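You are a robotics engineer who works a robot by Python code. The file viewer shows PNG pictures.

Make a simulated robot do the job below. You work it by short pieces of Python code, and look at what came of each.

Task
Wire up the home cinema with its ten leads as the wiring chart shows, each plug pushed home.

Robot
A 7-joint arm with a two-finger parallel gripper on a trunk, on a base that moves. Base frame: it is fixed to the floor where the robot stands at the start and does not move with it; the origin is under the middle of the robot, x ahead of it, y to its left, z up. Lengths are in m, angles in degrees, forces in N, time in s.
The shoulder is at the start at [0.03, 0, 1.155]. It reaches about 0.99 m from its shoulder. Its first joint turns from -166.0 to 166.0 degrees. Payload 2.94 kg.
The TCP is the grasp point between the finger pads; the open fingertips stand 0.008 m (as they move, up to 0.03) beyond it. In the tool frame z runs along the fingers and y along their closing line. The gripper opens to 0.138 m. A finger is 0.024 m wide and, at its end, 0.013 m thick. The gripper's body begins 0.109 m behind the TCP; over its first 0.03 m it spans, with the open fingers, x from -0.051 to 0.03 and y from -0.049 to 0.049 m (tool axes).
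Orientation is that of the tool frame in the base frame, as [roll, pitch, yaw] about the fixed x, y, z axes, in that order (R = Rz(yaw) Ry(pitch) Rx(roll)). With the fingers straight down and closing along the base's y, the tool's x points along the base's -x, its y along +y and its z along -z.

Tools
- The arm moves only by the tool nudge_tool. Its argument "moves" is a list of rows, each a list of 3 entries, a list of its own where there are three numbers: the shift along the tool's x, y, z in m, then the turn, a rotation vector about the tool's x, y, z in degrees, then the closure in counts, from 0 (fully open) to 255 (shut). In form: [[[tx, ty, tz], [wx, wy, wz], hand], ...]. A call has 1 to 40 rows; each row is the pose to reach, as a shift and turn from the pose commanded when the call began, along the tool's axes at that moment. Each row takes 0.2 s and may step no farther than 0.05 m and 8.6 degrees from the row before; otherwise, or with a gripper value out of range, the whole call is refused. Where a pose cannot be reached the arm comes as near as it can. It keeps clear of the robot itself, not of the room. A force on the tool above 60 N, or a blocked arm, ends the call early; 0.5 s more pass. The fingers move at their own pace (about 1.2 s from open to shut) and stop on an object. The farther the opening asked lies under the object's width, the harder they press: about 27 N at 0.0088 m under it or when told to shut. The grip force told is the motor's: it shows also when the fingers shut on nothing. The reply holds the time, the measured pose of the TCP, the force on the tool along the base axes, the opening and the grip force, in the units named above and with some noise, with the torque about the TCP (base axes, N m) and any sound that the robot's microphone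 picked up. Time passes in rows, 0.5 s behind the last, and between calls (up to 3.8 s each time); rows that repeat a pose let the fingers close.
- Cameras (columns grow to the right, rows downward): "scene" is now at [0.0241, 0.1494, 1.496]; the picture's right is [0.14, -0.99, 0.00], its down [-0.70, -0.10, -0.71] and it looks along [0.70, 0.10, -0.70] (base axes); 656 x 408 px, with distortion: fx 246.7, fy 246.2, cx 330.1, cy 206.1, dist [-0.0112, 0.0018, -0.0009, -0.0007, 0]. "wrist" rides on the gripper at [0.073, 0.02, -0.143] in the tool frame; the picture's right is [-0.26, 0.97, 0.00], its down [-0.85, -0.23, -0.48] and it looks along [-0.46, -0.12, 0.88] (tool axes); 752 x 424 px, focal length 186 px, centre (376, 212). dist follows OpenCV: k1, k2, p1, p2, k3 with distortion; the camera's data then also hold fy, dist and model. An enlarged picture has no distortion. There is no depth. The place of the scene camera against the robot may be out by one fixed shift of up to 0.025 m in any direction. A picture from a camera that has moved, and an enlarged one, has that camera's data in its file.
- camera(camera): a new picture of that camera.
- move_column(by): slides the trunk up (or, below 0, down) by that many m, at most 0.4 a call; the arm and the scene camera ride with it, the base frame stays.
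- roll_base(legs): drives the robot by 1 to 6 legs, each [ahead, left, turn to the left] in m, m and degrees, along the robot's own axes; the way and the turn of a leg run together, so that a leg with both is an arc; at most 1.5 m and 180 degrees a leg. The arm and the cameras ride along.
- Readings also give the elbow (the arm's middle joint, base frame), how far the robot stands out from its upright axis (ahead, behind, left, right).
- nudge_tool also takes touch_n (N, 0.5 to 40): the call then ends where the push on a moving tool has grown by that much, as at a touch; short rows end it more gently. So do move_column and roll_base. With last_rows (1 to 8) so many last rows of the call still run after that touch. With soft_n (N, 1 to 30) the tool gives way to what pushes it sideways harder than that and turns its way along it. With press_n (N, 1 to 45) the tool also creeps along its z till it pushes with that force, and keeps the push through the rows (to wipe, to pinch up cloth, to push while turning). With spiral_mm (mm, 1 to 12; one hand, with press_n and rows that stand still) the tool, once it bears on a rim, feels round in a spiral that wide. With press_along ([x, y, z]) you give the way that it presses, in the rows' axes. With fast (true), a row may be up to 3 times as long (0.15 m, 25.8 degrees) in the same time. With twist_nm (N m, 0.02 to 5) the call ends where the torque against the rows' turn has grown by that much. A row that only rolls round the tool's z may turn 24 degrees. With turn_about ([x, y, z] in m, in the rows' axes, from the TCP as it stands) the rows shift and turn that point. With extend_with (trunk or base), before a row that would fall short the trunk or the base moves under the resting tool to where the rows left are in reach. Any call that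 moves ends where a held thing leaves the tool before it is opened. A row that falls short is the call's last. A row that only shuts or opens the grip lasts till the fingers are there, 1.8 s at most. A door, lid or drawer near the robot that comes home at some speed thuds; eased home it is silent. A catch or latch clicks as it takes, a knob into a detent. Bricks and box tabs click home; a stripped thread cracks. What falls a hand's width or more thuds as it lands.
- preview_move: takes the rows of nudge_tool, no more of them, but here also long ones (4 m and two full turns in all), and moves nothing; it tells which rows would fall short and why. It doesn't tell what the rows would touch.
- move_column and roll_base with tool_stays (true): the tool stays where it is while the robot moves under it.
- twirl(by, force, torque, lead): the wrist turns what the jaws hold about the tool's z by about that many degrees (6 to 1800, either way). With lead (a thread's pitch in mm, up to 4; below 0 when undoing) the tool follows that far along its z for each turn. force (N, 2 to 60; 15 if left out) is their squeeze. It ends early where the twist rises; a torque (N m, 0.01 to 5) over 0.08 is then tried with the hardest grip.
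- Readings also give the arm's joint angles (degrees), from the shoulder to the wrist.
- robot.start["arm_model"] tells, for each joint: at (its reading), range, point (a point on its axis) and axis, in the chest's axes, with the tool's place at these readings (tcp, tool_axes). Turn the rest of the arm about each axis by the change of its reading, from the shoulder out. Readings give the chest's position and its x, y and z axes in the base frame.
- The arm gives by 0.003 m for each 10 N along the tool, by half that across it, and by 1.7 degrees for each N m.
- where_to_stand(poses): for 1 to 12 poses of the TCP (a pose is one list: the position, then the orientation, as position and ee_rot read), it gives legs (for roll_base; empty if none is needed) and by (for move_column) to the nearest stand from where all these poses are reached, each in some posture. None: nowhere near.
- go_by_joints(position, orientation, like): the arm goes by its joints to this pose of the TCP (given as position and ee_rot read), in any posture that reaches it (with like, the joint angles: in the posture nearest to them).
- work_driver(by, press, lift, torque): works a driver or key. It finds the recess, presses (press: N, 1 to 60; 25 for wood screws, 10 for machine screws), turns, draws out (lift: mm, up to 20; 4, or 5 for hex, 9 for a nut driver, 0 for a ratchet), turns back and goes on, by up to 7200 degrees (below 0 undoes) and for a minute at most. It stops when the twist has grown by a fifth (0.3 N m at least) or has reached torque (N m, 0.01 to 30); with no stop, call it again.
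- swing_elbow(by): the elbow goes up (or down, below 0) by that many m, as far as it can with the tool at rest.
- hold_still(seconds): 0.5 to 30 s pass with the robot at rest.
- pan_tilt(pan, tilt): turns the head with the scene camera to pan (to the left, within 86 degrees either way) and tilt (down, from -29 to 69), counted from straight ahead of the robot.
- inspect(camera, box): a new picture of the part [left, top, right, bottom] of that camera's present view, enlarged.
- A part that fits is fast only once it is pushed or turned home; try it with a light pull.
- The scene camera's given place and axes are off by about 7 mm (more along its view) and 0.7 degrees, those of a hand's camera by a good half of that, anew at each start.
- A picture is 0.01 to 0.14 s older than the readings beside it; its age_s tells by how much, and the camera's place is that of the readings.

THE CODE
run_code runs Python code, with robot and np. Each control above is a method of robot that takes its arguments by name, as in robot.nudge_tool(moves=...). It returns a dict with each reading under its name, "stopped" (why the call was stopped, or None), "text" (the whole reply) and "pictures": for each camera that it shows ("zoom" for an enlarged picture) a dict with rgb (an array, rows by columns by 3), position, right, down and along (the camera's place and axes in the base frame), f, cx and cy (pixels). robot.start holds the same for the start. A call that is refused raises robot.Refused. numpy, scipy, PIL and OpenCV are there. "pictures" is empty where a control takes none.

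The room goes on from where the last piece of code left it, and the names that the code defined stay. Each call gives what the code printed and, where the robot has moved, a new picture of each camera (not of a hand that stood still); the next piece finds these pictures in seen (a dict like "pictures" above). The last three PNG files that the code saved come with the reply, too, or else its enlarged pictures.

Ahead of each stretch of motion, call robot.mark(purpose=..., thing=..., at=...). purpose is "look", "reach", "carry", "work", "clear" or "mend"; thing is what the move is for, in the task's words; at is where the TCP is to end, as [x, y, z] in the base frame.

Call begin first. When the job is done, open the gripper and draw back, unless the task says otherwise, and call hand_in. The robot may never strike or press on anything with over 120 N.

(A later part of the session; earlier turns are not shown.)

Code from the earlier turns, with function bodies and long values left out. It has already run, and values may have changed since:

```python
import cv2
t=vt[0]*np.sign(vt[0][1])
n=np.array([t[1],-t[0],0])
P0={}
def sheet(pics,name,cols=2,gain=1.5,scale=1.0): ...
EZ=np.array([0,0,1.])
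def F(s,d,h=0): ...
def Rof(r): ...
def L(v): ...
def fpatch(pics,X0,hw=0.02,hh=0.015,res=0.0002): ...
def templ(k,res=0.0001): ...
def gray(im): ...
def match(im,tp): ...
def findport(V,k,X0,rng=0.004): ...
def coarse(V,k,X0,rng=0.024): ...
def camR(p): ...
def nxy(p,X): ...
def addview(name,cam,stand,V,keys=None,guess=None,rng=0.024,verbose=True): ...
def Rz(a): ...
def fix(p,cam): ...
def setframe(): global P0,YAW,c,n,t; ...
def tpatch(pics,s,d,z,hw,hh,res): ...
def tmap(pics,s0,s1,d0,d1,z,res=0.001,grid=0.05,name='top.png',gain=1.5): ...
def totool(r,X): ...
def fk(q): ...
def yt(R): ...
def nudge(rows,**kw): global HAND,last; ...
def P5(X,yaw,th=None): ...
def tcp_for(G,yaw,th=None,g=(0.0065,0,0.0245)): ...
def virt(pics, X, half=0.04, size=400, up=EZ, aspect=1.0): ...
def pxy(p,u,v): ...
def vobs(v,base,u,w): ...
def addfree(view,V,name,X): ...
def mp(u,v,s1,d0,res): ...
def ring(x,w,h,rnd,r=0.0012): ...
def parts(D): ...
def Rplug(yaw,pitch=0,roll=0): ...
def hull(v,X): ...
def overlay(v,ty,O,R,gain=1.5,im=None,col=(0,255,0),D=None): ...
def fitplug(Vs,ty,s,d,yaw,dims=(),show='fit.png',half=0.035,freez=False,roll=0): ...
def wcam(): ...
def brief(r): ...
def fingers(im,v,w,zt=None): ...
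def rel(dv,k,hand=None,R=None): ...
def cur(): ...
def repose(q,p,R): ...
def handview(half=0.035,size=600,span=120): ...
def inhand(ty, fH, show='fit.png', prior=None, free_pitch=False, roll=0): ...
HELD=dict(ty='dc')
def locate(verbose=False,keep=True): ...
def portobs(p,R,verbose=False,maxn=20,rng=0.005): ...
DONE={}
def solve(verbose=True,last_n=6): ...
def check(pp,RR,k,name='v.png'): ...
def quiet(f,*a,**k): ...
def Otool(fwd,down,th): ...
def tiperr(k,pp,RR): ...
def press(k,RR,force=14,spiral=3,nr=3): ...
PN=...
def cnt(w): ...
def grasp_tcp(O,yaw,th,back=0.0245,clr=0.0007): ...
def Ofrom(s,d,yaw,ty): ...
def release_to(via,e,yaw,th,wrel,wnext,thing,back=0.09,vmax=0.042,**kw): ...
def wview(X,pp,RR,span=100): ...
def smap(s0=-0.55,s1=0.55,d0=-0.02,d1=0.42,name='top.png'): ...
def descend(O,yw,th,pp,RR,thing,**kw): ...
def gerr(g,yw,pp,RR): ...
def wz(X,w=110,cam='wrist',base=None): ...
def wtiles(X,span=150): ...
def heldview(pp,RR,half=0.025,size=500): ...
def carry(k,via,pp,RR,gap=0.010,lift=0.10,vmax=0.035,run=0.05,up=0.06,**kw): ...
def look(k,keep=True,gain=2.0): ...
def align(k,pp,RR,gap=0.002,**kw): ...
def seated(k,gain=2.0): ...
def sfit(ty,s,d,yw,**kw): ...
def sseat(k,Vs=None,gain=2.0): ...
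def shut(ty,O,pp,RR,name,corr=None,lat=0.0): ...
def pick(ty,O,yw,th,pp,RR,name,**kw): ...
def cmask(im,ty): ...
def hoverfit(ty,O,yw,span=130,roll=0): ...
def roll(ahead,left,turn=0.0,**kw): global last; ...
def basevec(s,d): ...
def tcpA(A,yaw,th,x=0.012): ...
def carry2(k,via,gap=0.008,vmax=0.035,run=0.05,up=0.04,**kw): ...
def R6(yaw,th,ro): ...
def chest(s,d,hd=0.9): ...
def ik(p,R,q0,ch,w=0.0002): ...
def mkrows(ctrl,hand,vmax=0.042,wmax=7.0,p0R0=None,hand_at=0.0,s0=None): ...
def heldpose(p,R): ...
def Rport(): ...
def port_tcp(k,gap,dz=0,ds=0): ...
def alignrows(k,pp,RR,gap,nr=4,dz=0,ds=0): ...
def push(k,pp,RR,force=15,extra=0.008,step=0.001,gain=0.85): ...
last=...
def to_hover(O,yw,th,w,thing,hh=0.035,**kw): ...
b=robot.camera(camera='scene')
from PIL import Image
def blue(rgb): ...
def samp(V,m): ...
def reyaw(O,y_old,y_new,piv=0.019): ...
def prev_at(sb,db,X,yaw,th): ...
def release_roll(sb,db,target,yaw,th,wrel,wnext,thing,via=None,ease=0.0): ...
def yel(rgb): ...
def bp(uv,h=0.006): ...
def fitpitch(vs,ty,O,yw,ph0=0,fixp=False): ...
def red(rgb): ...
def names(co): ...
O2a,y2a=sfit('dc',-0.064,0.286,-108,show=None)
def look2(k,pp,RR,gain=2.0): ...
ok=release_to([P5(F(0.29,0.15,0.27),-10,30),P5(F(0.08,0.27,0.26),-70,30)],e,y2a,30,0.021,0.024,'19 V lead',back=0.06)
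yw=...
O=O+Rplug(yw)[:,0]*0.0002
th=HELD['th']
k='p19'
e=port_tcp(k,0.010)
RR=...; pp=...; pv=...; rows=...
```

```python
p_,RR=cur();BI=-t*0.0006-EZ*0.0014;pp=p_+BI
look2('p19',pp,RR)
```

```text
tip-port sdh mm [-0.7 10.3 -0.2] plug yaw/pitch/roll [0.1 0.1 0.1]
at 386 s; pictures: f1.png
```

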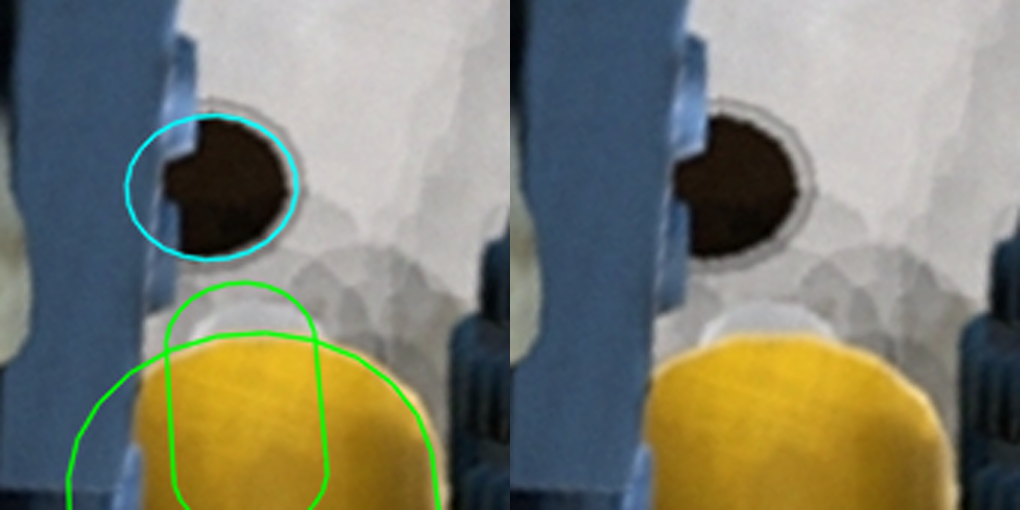

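```python
BI=-t*0.0008-EZ*0.0014;pp=p_+BI;HELD['O'][1]=-0.0005
push('p19',pp,RR,gain=0.85)
p_,RR=cur();pp=p_+BI;tiperr('p19',pp,RR)
H,v=heldview(pp,RR);sheet([overlay(v,'dc',P0['p19'],Rplug(0),gain=2.),np.clip(v['rgb']*2.,0,255),np.clip(HELD['ref']*2.,0,255)],'v.png',gain=1,cols=3)
T=smap(-0.25,0.45)
Zb=fix(wz(F(0.12,0.13,0.03),120,'scene'),'scene')
Image.fromarray(np.clip(Zb['rgb']*1.4,0,255).astype(np.uint8)).resize((1640,1030),Image.BICUBIC).save('s.png')
```

```text
t 391.5 stop stopped in row 23: the force on the tool changed by as much as was asked; the commanded pose now lies on the row's line, as far along as the tool got sdh [-0.1275  0.0269  0.1615] yaw 0.1 tilt 29.8 roll 0.3 F(in,left,up) [-3.3  0.4  0.5] T [-0.01, 0.1, -0.04] open 0.0128 grip 27.3 q [31.6, 39.7, 13.2, 77.3, 5.2, 36.4, -26.5]
  > heard: snap
  > stopped in row 23: the force on the tool changed by as much as was asked; the commanded pose now lies on the row's line, as far along as the tool got
tip-port sdh mm [-0.7 -8.9 -0.6] plug yaw/pitch/roll [ 0.1 -0.6  0.3]
at 392 s; pictures: scene, wrist, v.png, top.png, s.png
```

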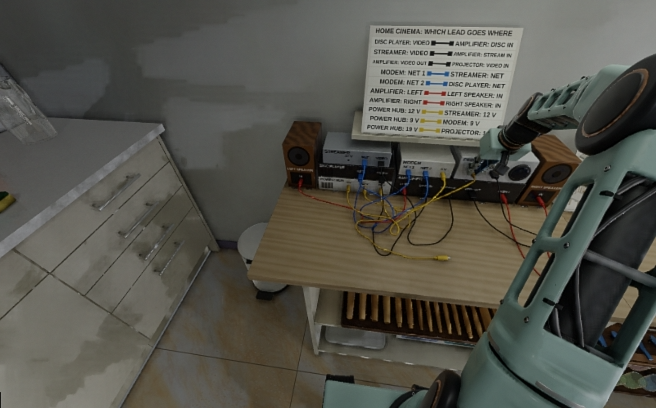

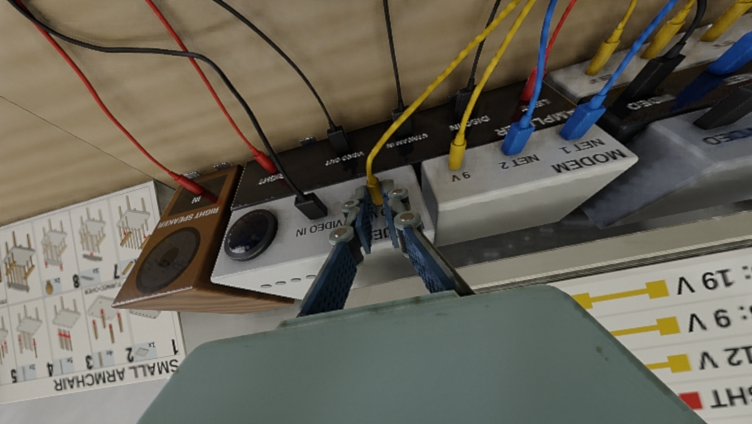

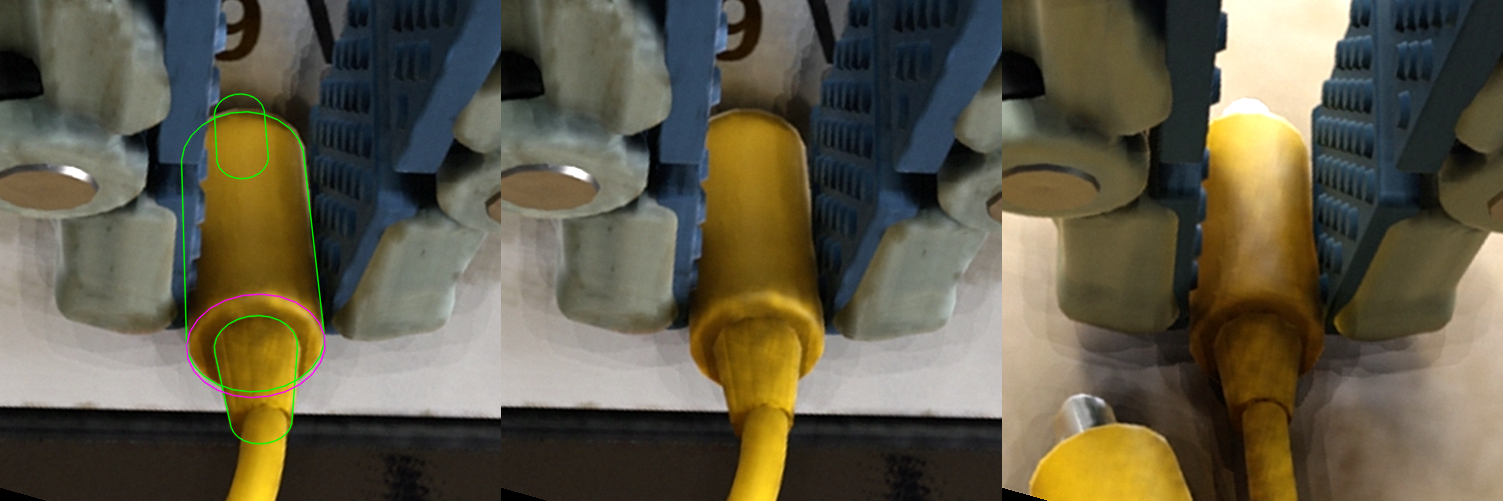

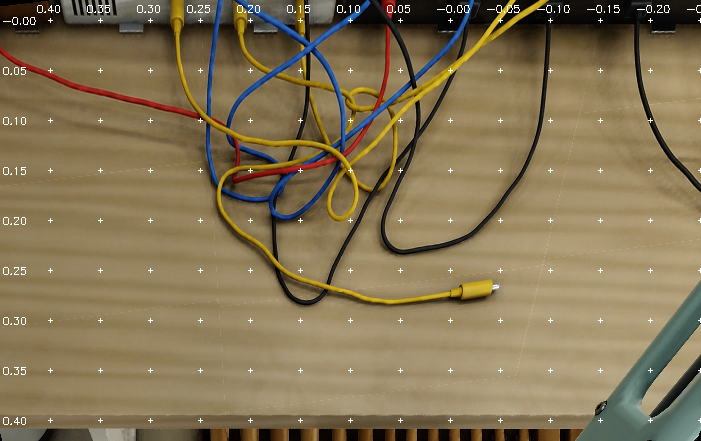

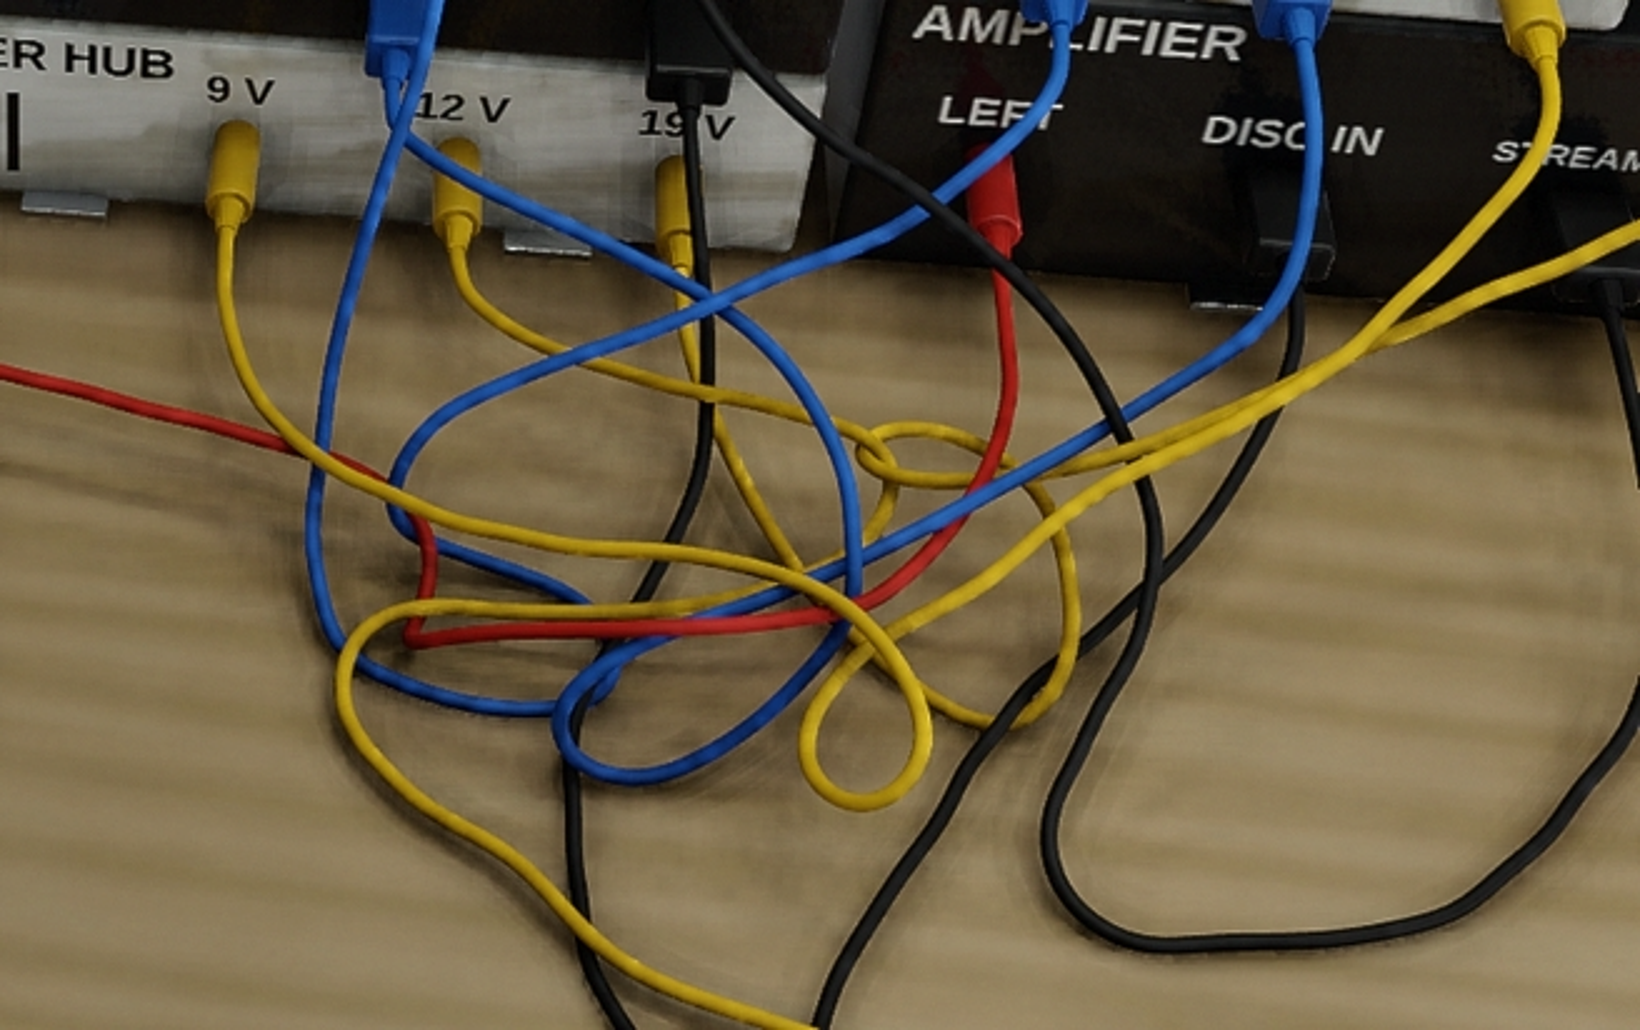

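```python
DONE['p19']='Y2a'
OYb,yYb=sfit('dc',-0.026,0.268,-82,show=None)
e=grasp_tcp(OYb,yYb,30)+EZ*0.035
ok=release_to([P5(F(-0.09,0.22,0.24),-45,30)],e,yYb,30,0.021,0.025,'12 V lead',back=0.045)
if ok:
    pp,RR,O,yw=hoverfit('dc',OYb,yYb,span=150)
```

```text
dc centre [-0.0242  0.2701  0.0065] yaw -80.5 {}
17 every row is in reach
t 392.1 stop None sdh [-0.1269  0.026   0.1605] yaw 0.1 tilt 30.3 roll 0.3 F(in,left,up) [-0.5 -0.2 -0.3] T [-0.01, 0.0, -0.01] open 0.0211 grip 0.0 q [31.9, 39.6, 13.5, 77.7, 5.4, 35.7, -26.8]
  > mean force: [-1.45, -0.13, 0.1]
t 395.8 stop None sdh [-0.012   0.2696  0.0634] yaw -80.3 tilt 30.6 roll 0.7 F(in,left,up) [ 0.7 -0.4  0.4] T [-0.02, -0.02, 0.01] open 0.0247 grip 0.0 q [-25.6, 27.7, -25.9, 122.0, -35.1, 33.4, 113.4]
no ports
dc centre [-0.0253  0.2697  0.0065] yaw -81.4 {}
at 396 s; pictures: scene, wrist, fit.png
```

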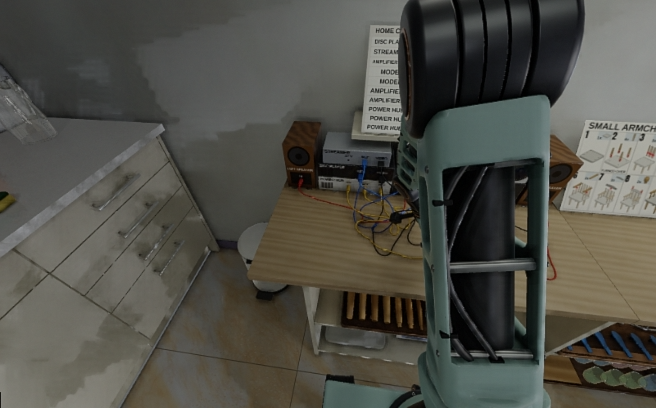

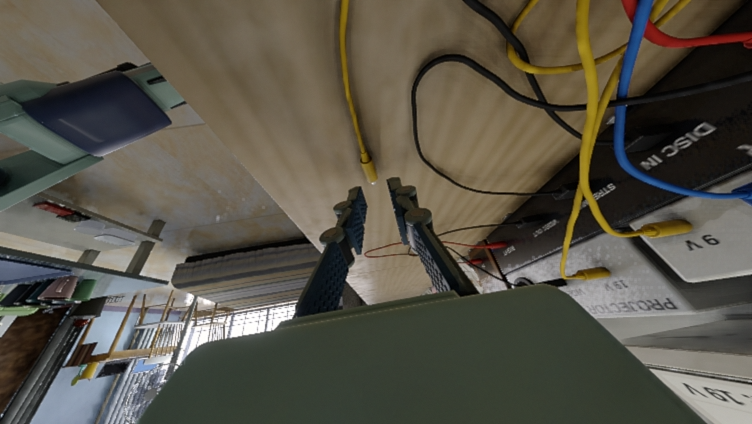

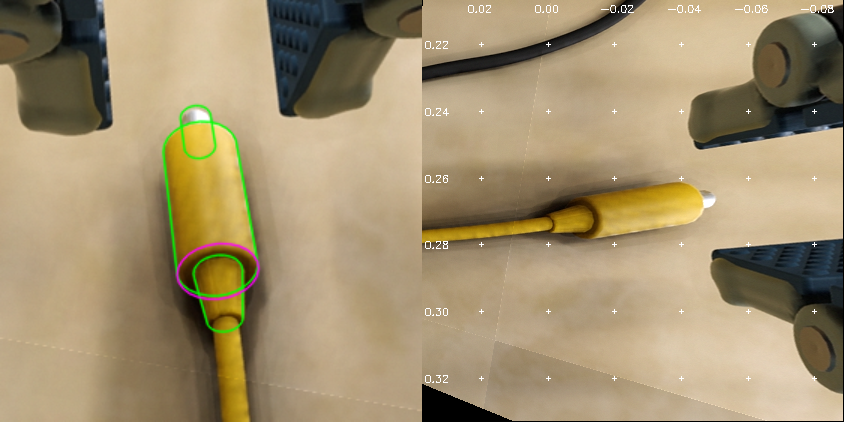

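```python
pp,RR=pick('dc',O-Rplug(yw)[:,0]*0.0004,yw,30,pp,RR,'12 V lead',clr=0.0018)
```

```text
t 397.1 stop None sdh [-0.0101  0.2726  0.0345] yaw -81.7 tilt 29.7 roll 0.1 F(in,left,up) [ 0.2  0.1 -0.2] T [-0.01, -0.03, -0.04] open 0.0247 grip 0.0 q [-24.7, 32.2, -25.4, 121.5, -33.6, 30.6, 114.7]
no ports
grasp err (along,left,up) mm [-1.5 -0.6  1.6] A over table 3.3
t 397.8 stop None sdh [-0.0101  0.2726  0.0345] yaw -81.7 tilt 29.7 roll 0.1 F(in,left,up) [ 0.7 -0.1  0.4] T [0.0, -0.05, 0.02] open 0.0128 grip 26.7 q [-24.7, 32.2, -25.4, 121.5, -33.6, 30.6, 114.7]
  > mean force: [0.28, -0.15, -0.02]
no ports
held fwd/down [ 0.0301  0.     -0.028 ] 29.707085175247034
at 398 s; pictures: scene, wrist, v.png
```

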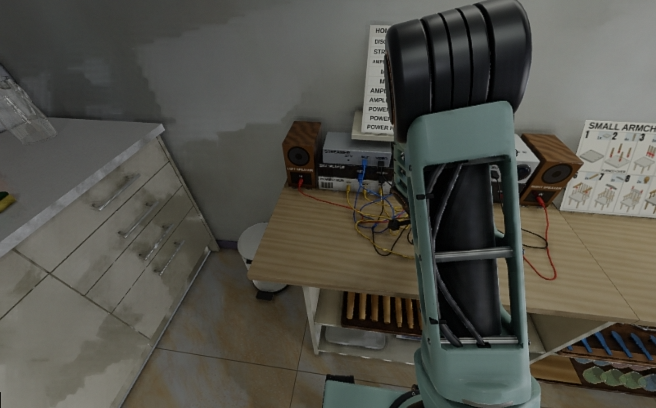

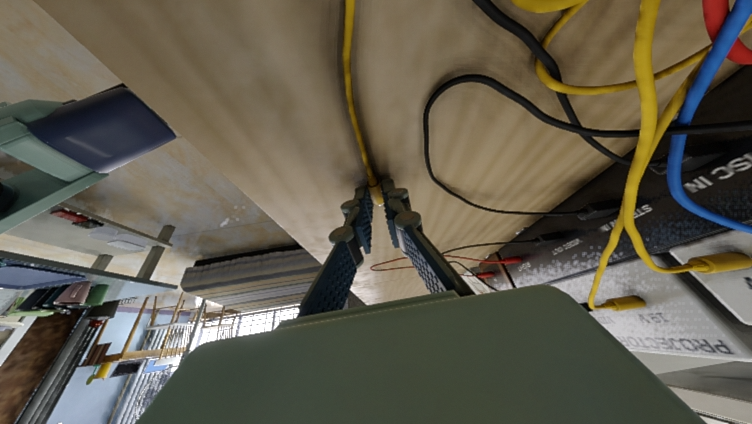

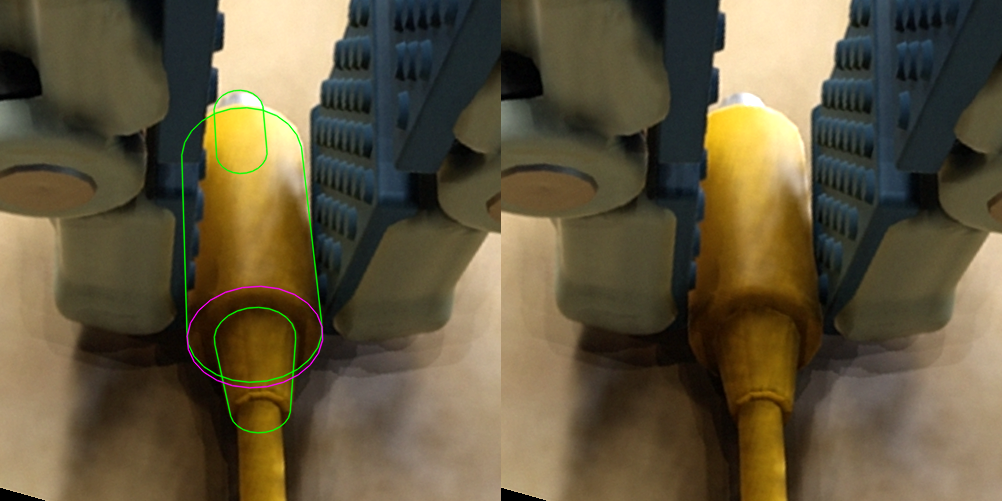

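```python
HELD['O']=Otool(0.0295,0.0272,HELD['th']);th=HELD['th']
r=carry2('s12',[P5(F(-0.005,0.272,0.15),-75,th),P5(F(0.14,0.26,0.25),-45,th),P5(F(0.29,0.22,0.24),-8,th)],gap=0.010,vmax=0.033,run=0.04,up=0.03)
if r: pp,RR=r
```

```text
19 every row is in reach
t 402.0 stop None sdh [0.277  0.047  0.1679] yaw 0.1 tilt 29.4 roll 0.0 F(in,left,up) [-0.8 -0.4 -0.6] T [-0.01, -0.01, 0.01] open 0.0128 grip 26.8 q [-18.5, 33.2, 0.2, 86.2, -16.9, 33.8, 30.9]
locate 1 ports, shift sdh [-0.6  0.5 -0.7] rot [-0.  0. -0.] max res 0.01 mm
tip-port sdh mm [-0.4 10.1 -1.1] plug yaw/pitch/roll [ 0.1 -0.3  0. ]
at 402 s; pictures: scene, wrist, v.png
```

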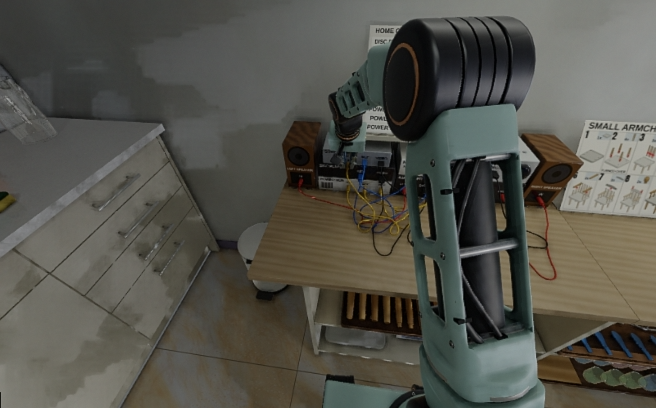

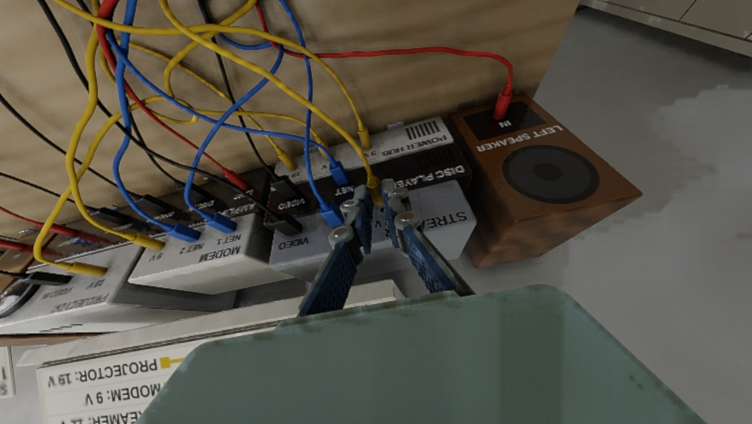

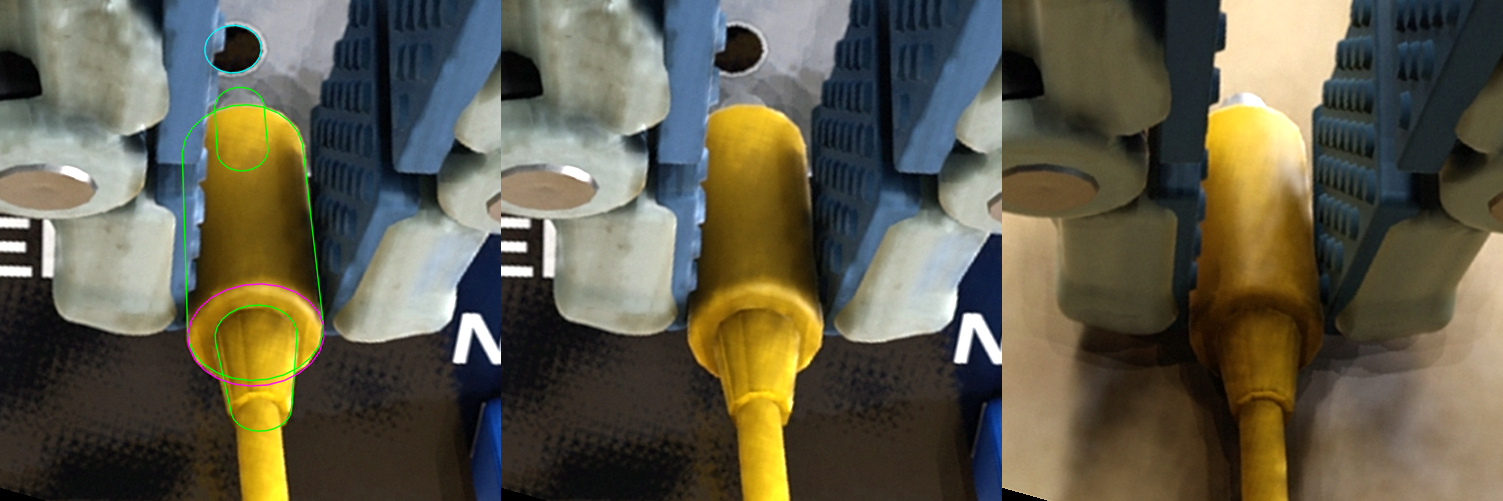

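```python
BI=pp-cur()[0]+t*0.0002;pp=cur()[0]+BI
push('s12',pp,RR,gain=0.85)
p_,RR=cur();pp=p_+BI;tiperr('s12',pp,RR)
H,v=heldview(pp,RR);sheet([overlay(v,'dc',P0['s12'],Rplug(0),gain=2.),np.clip(v['rgb']*2.,0,255),np.clip(HELD['ref']*2.,0,255)],'v.png',gain=1,cols=3)
```

```text
t 407.2 stop stopped in row 23: the force on the tool changed by as much as was asked; the commanded pose now lies on the row's line, as far along as the tool got sdh [0.2786 0.0288 0.1677] yaw -0.0 tilt 28.8 roll -0.1 F(in,left,up) [-2.7 -0.5  0.9] T [-0.03, 0.08, -0.03] open 0.0128 grip 27.5 q [-17.4, 36.2, 1.1, 80.7, -16.0, 36.7, 29.2]
  > heard: snap
  > stopped in row 23: the force on the tool changed by as much as was asked; the commanded pose now lies on the row's line, as far along as the tool got
tip-port sdh mm [ 1.3 -7.8 -1.7] plug yaw/pitch/roll [-0.  -0.9 -0.1]
at 407 s; pictures: scene, wrist, v.png
```

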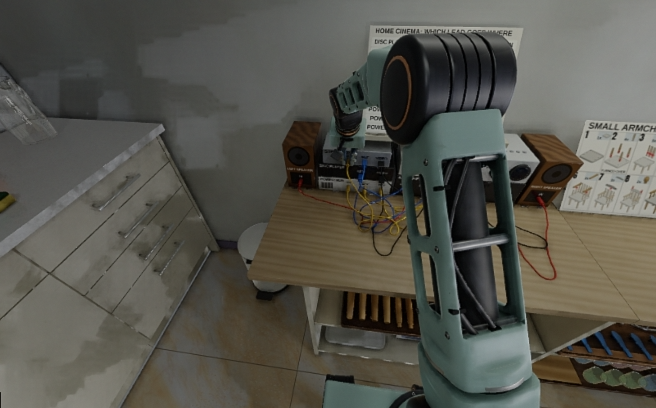

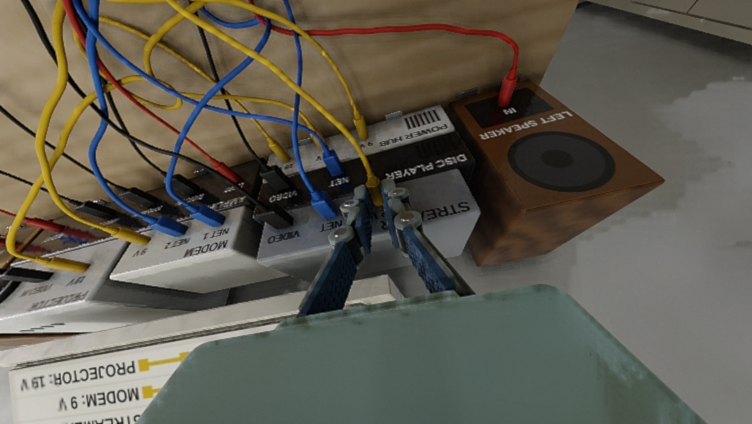

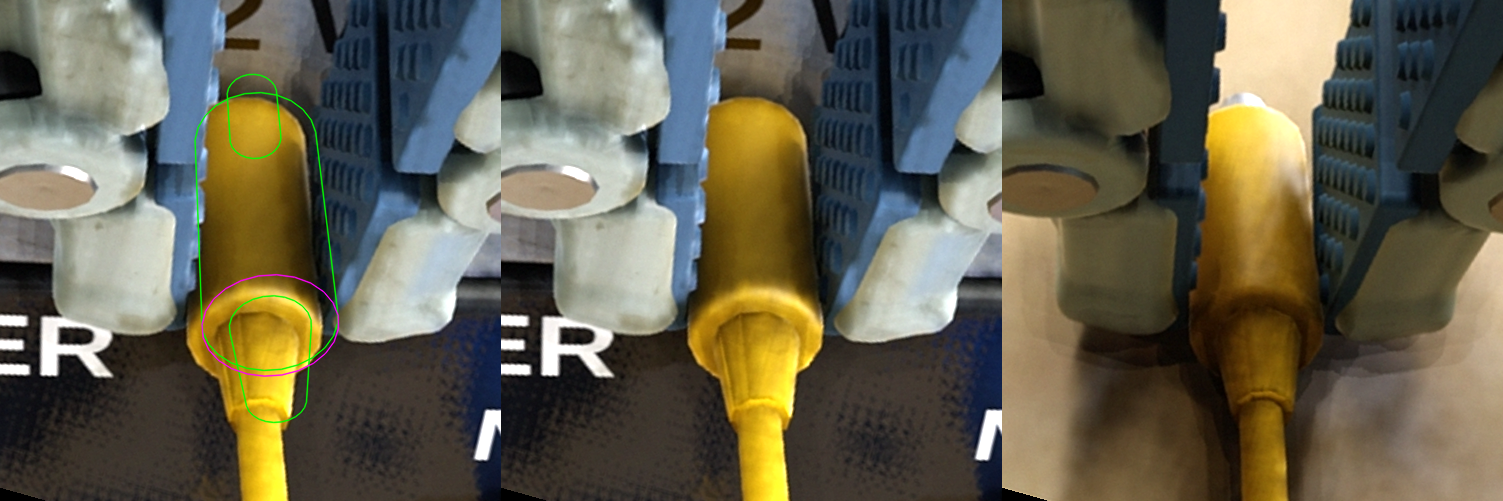

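```python
DONE['s12']='Yb'
p,R=cur();y0,t0=yt(R);y0-=YAW;h1=cnt(0.022);q1=p-R[:,2]*0.035
tg=F(0.20,0.27,0.42)
rows=mkrows([[P5(q1,y0,t0)],[P5(q1-R[:,2]*0.08,y0,t0),P5(tg,0,25)]],0,vmax=0.04)
for r_ in rows[:4]: r_[2]=h1
pv=robot.preview_move(moves=rows)['text'];print(len(rows),pv)
if 'every row' in pv:
    robot.mark(purpose='clear',thing='12 V lead',at=L(tg));nudge([[[0,0,0],[0,0,0],h1]]);nudge(rows)
    ks=['s12','sNET','sVID','mN1','mN2','m9','p19','pVID','dNET','dVID','hub9','hub12','hub19','aL','aDISC','aSTR','aOUT','aR','LS','RS']
    ims=[]
    for k in ks:
        im=sseat(k,gain=1.7)[0];im=cv2.resize(im,(330,330),interpolation=cv2.INTER_AREA);cv2.putText(im,k,(5,320),0,0.7,(255,255,255),2);ims.append(im)
    sheet(ims[:10],'f1.png',gain=1,cols=5);sheet(ims[10:],'f2.png',gain=1,cols=5)
```

```text
13 every row is in reach
t 407.8 stop None sdh [0.2776 0.0269 0.1672] yaw -0.0 tilt 29.3 roll 0.1 F(in,left,up) [-0.5  0.8 -0.7] T [-0.05, 0.0, -0.01] open 0.0221 grip 0.1 q [-17.6, 36.1, 0.8, 81.1, -16.2, 35.9, 29.4]
  > mean force: [-0.78, -0.59, 0.43]
t 410.8 stop None sdh [0.1972 0.2721 0.4168] yaw 0.5 tilt 25.9 roll -0.0 F(in,left,up) [ 0.  -0.5 -0.2] T [-0.02, 0.0, 0.0] open 0.138 grip 0.0 q [-15.5, -9.9, 1.6, 99.4, -7.8, 65.8, 18.7]
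at 411 s; pictures: scene, wrist, f1.png, f2.png
```

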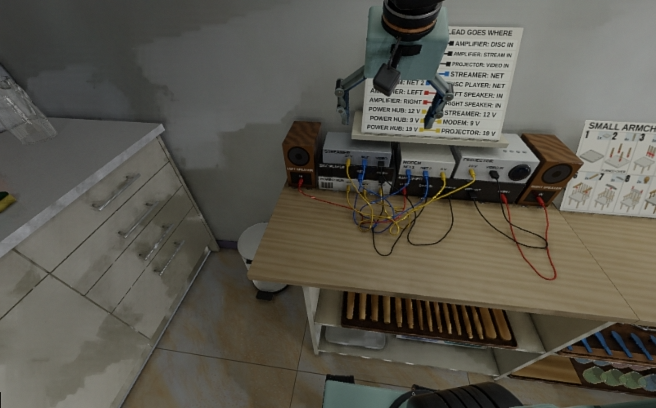

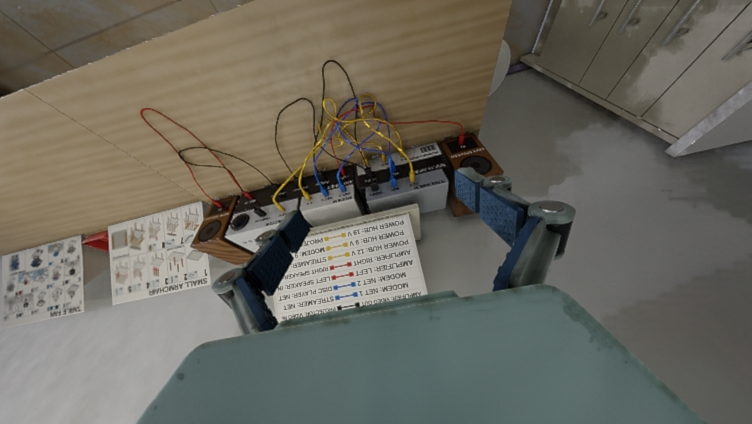

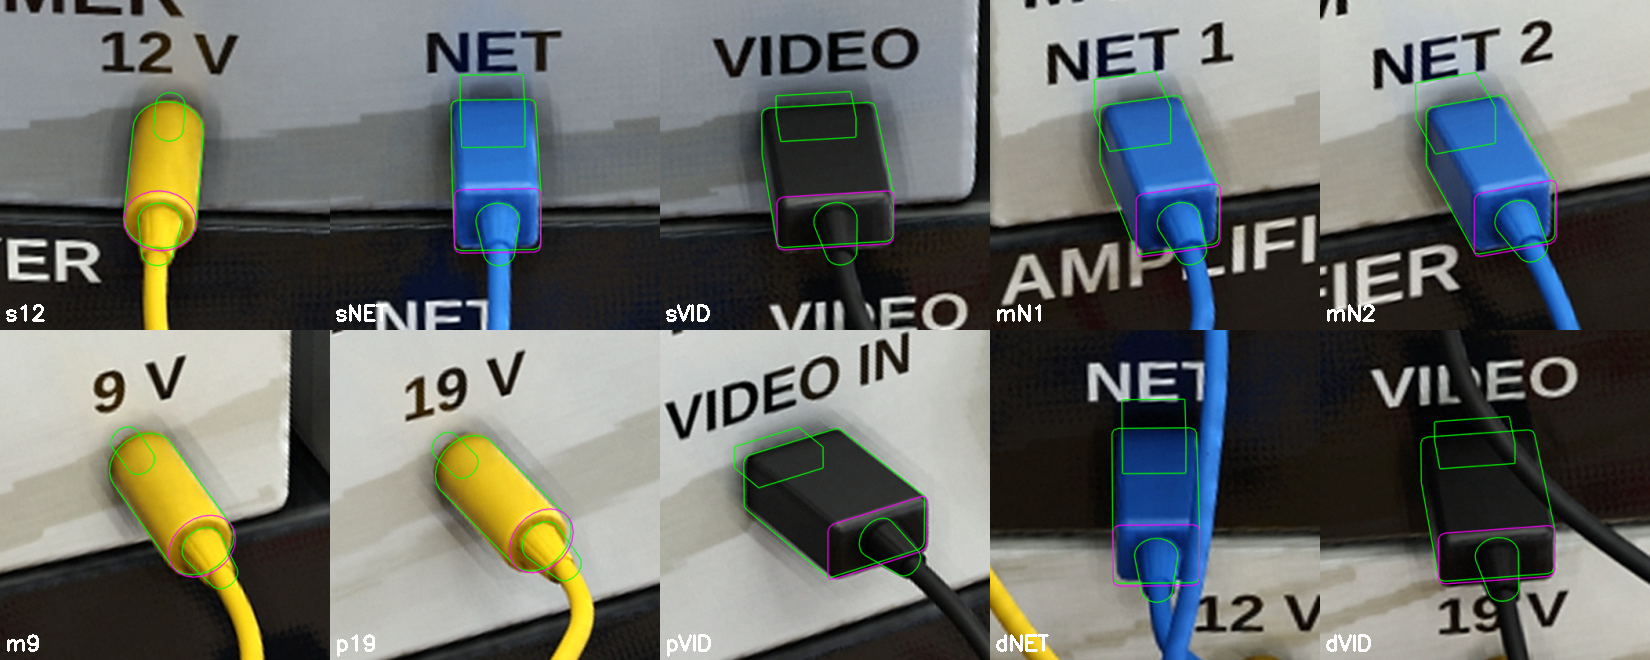

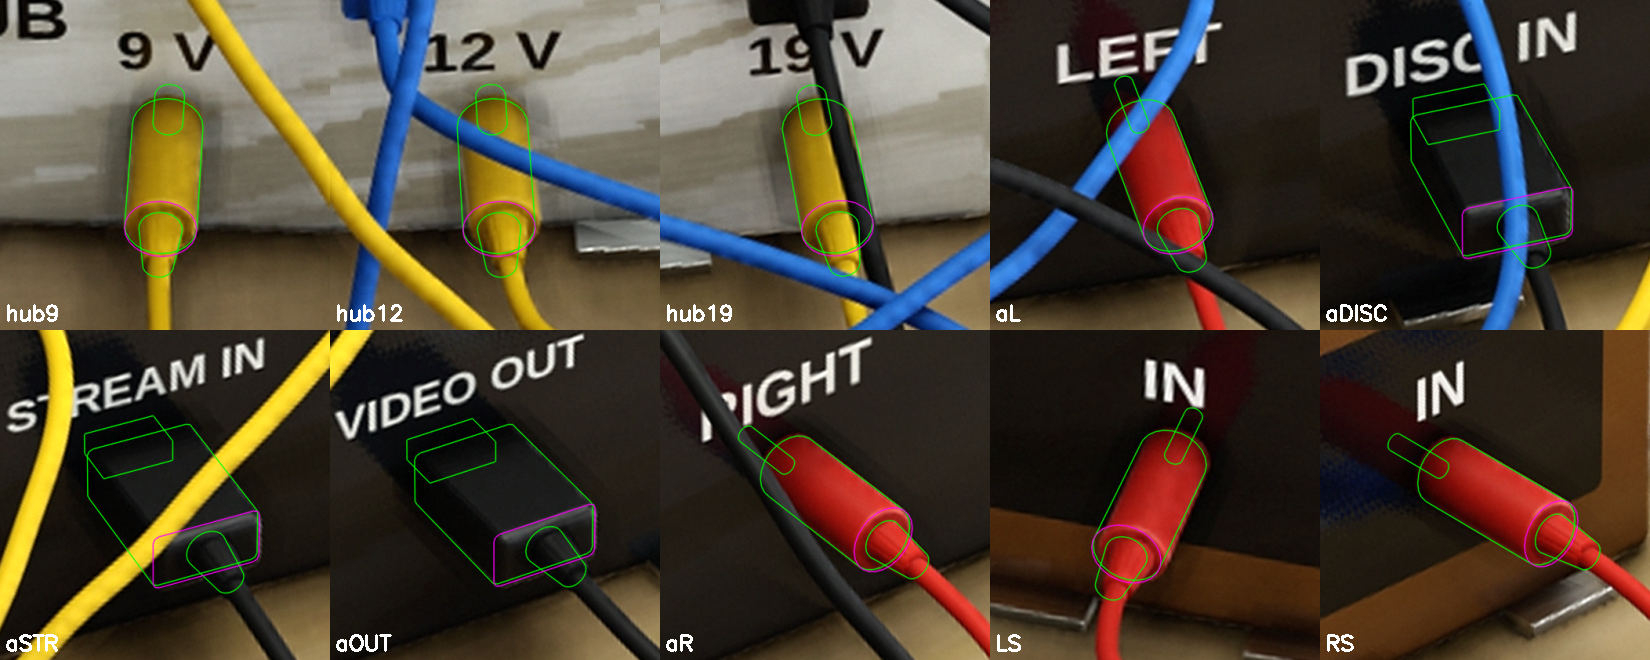

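```python
Zc=robot.inspect(camera='scene',box=[335,135,495,265])['pictures']['zoom']
Image.fromarray(np.clip(Zc['rgb']*1.4,0,255).astype(np.uint8)).resize((Zc['rgb'].shape[1]*3,Zc['rgb'].shape[0]*3),Image.BICUBIC).save('s.png')
Image.fromarray(b['pictures']['scene']['rgb'][15:140,290:460]).resize((850,625),Image.BICUBIC).save('w.png') if isinstance(b,dict) else None
Zd=robot.inspect(camera='scene',box=[355,20,530,145])['pictures']['zoom'];Image.fromarray(Zd['rgb']).save('f1.png')
```

```text
at 411 s; pictures: s.png, w.png, f1.png
```

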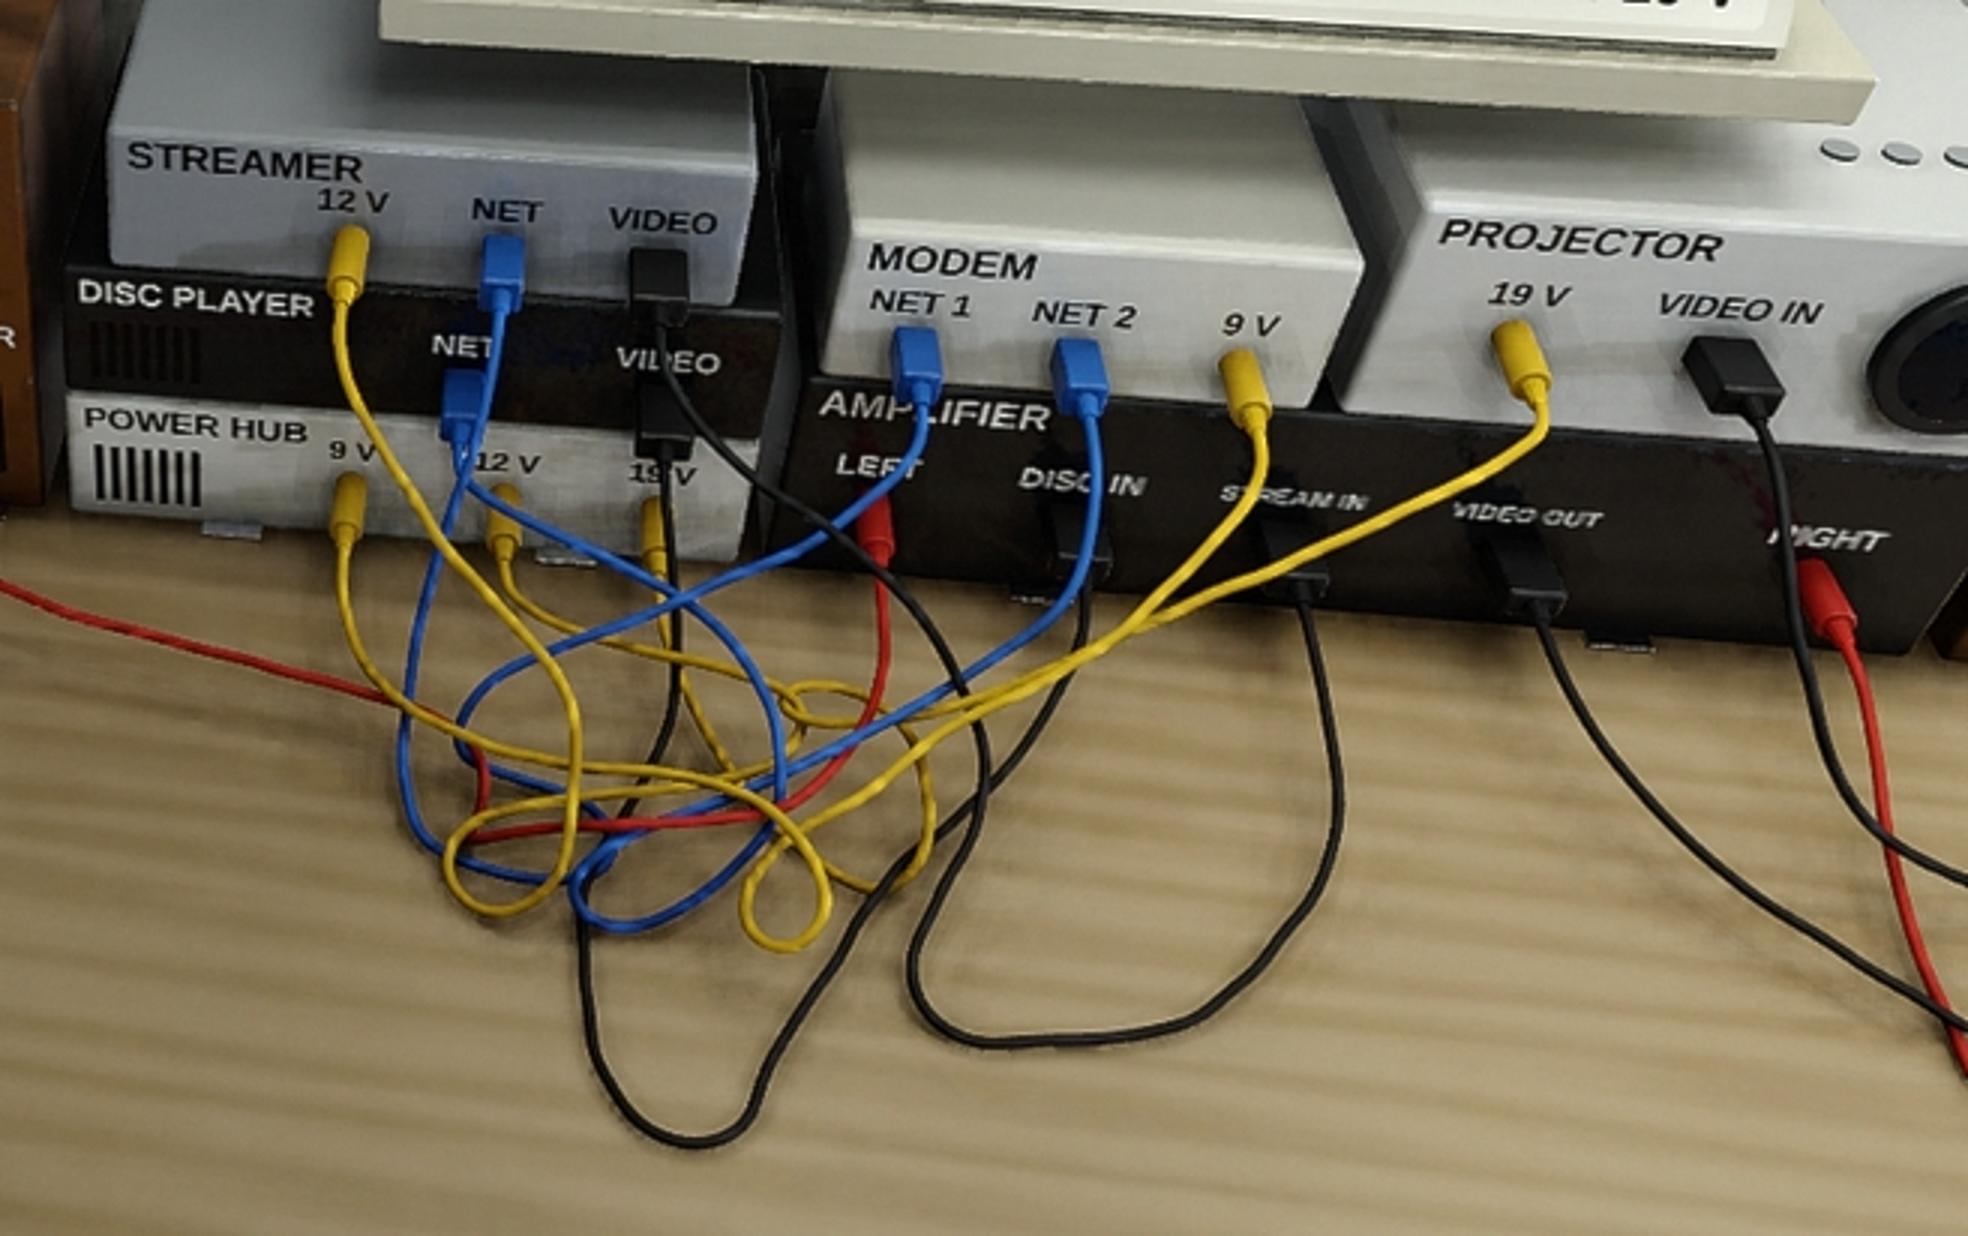

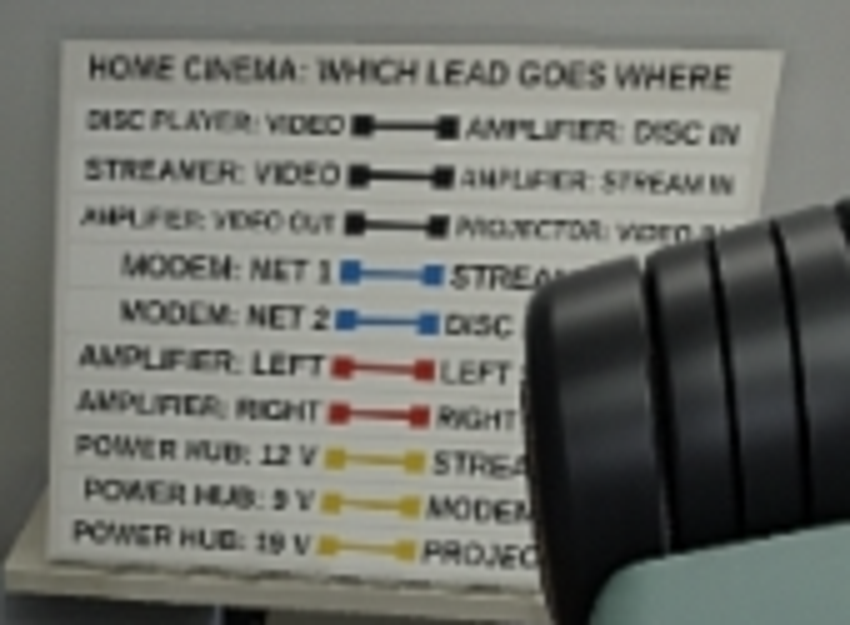

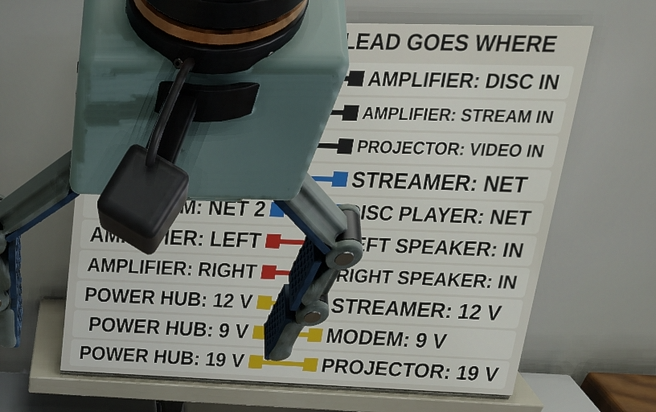

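Request:
hand_in()

```text
Handed in.
```

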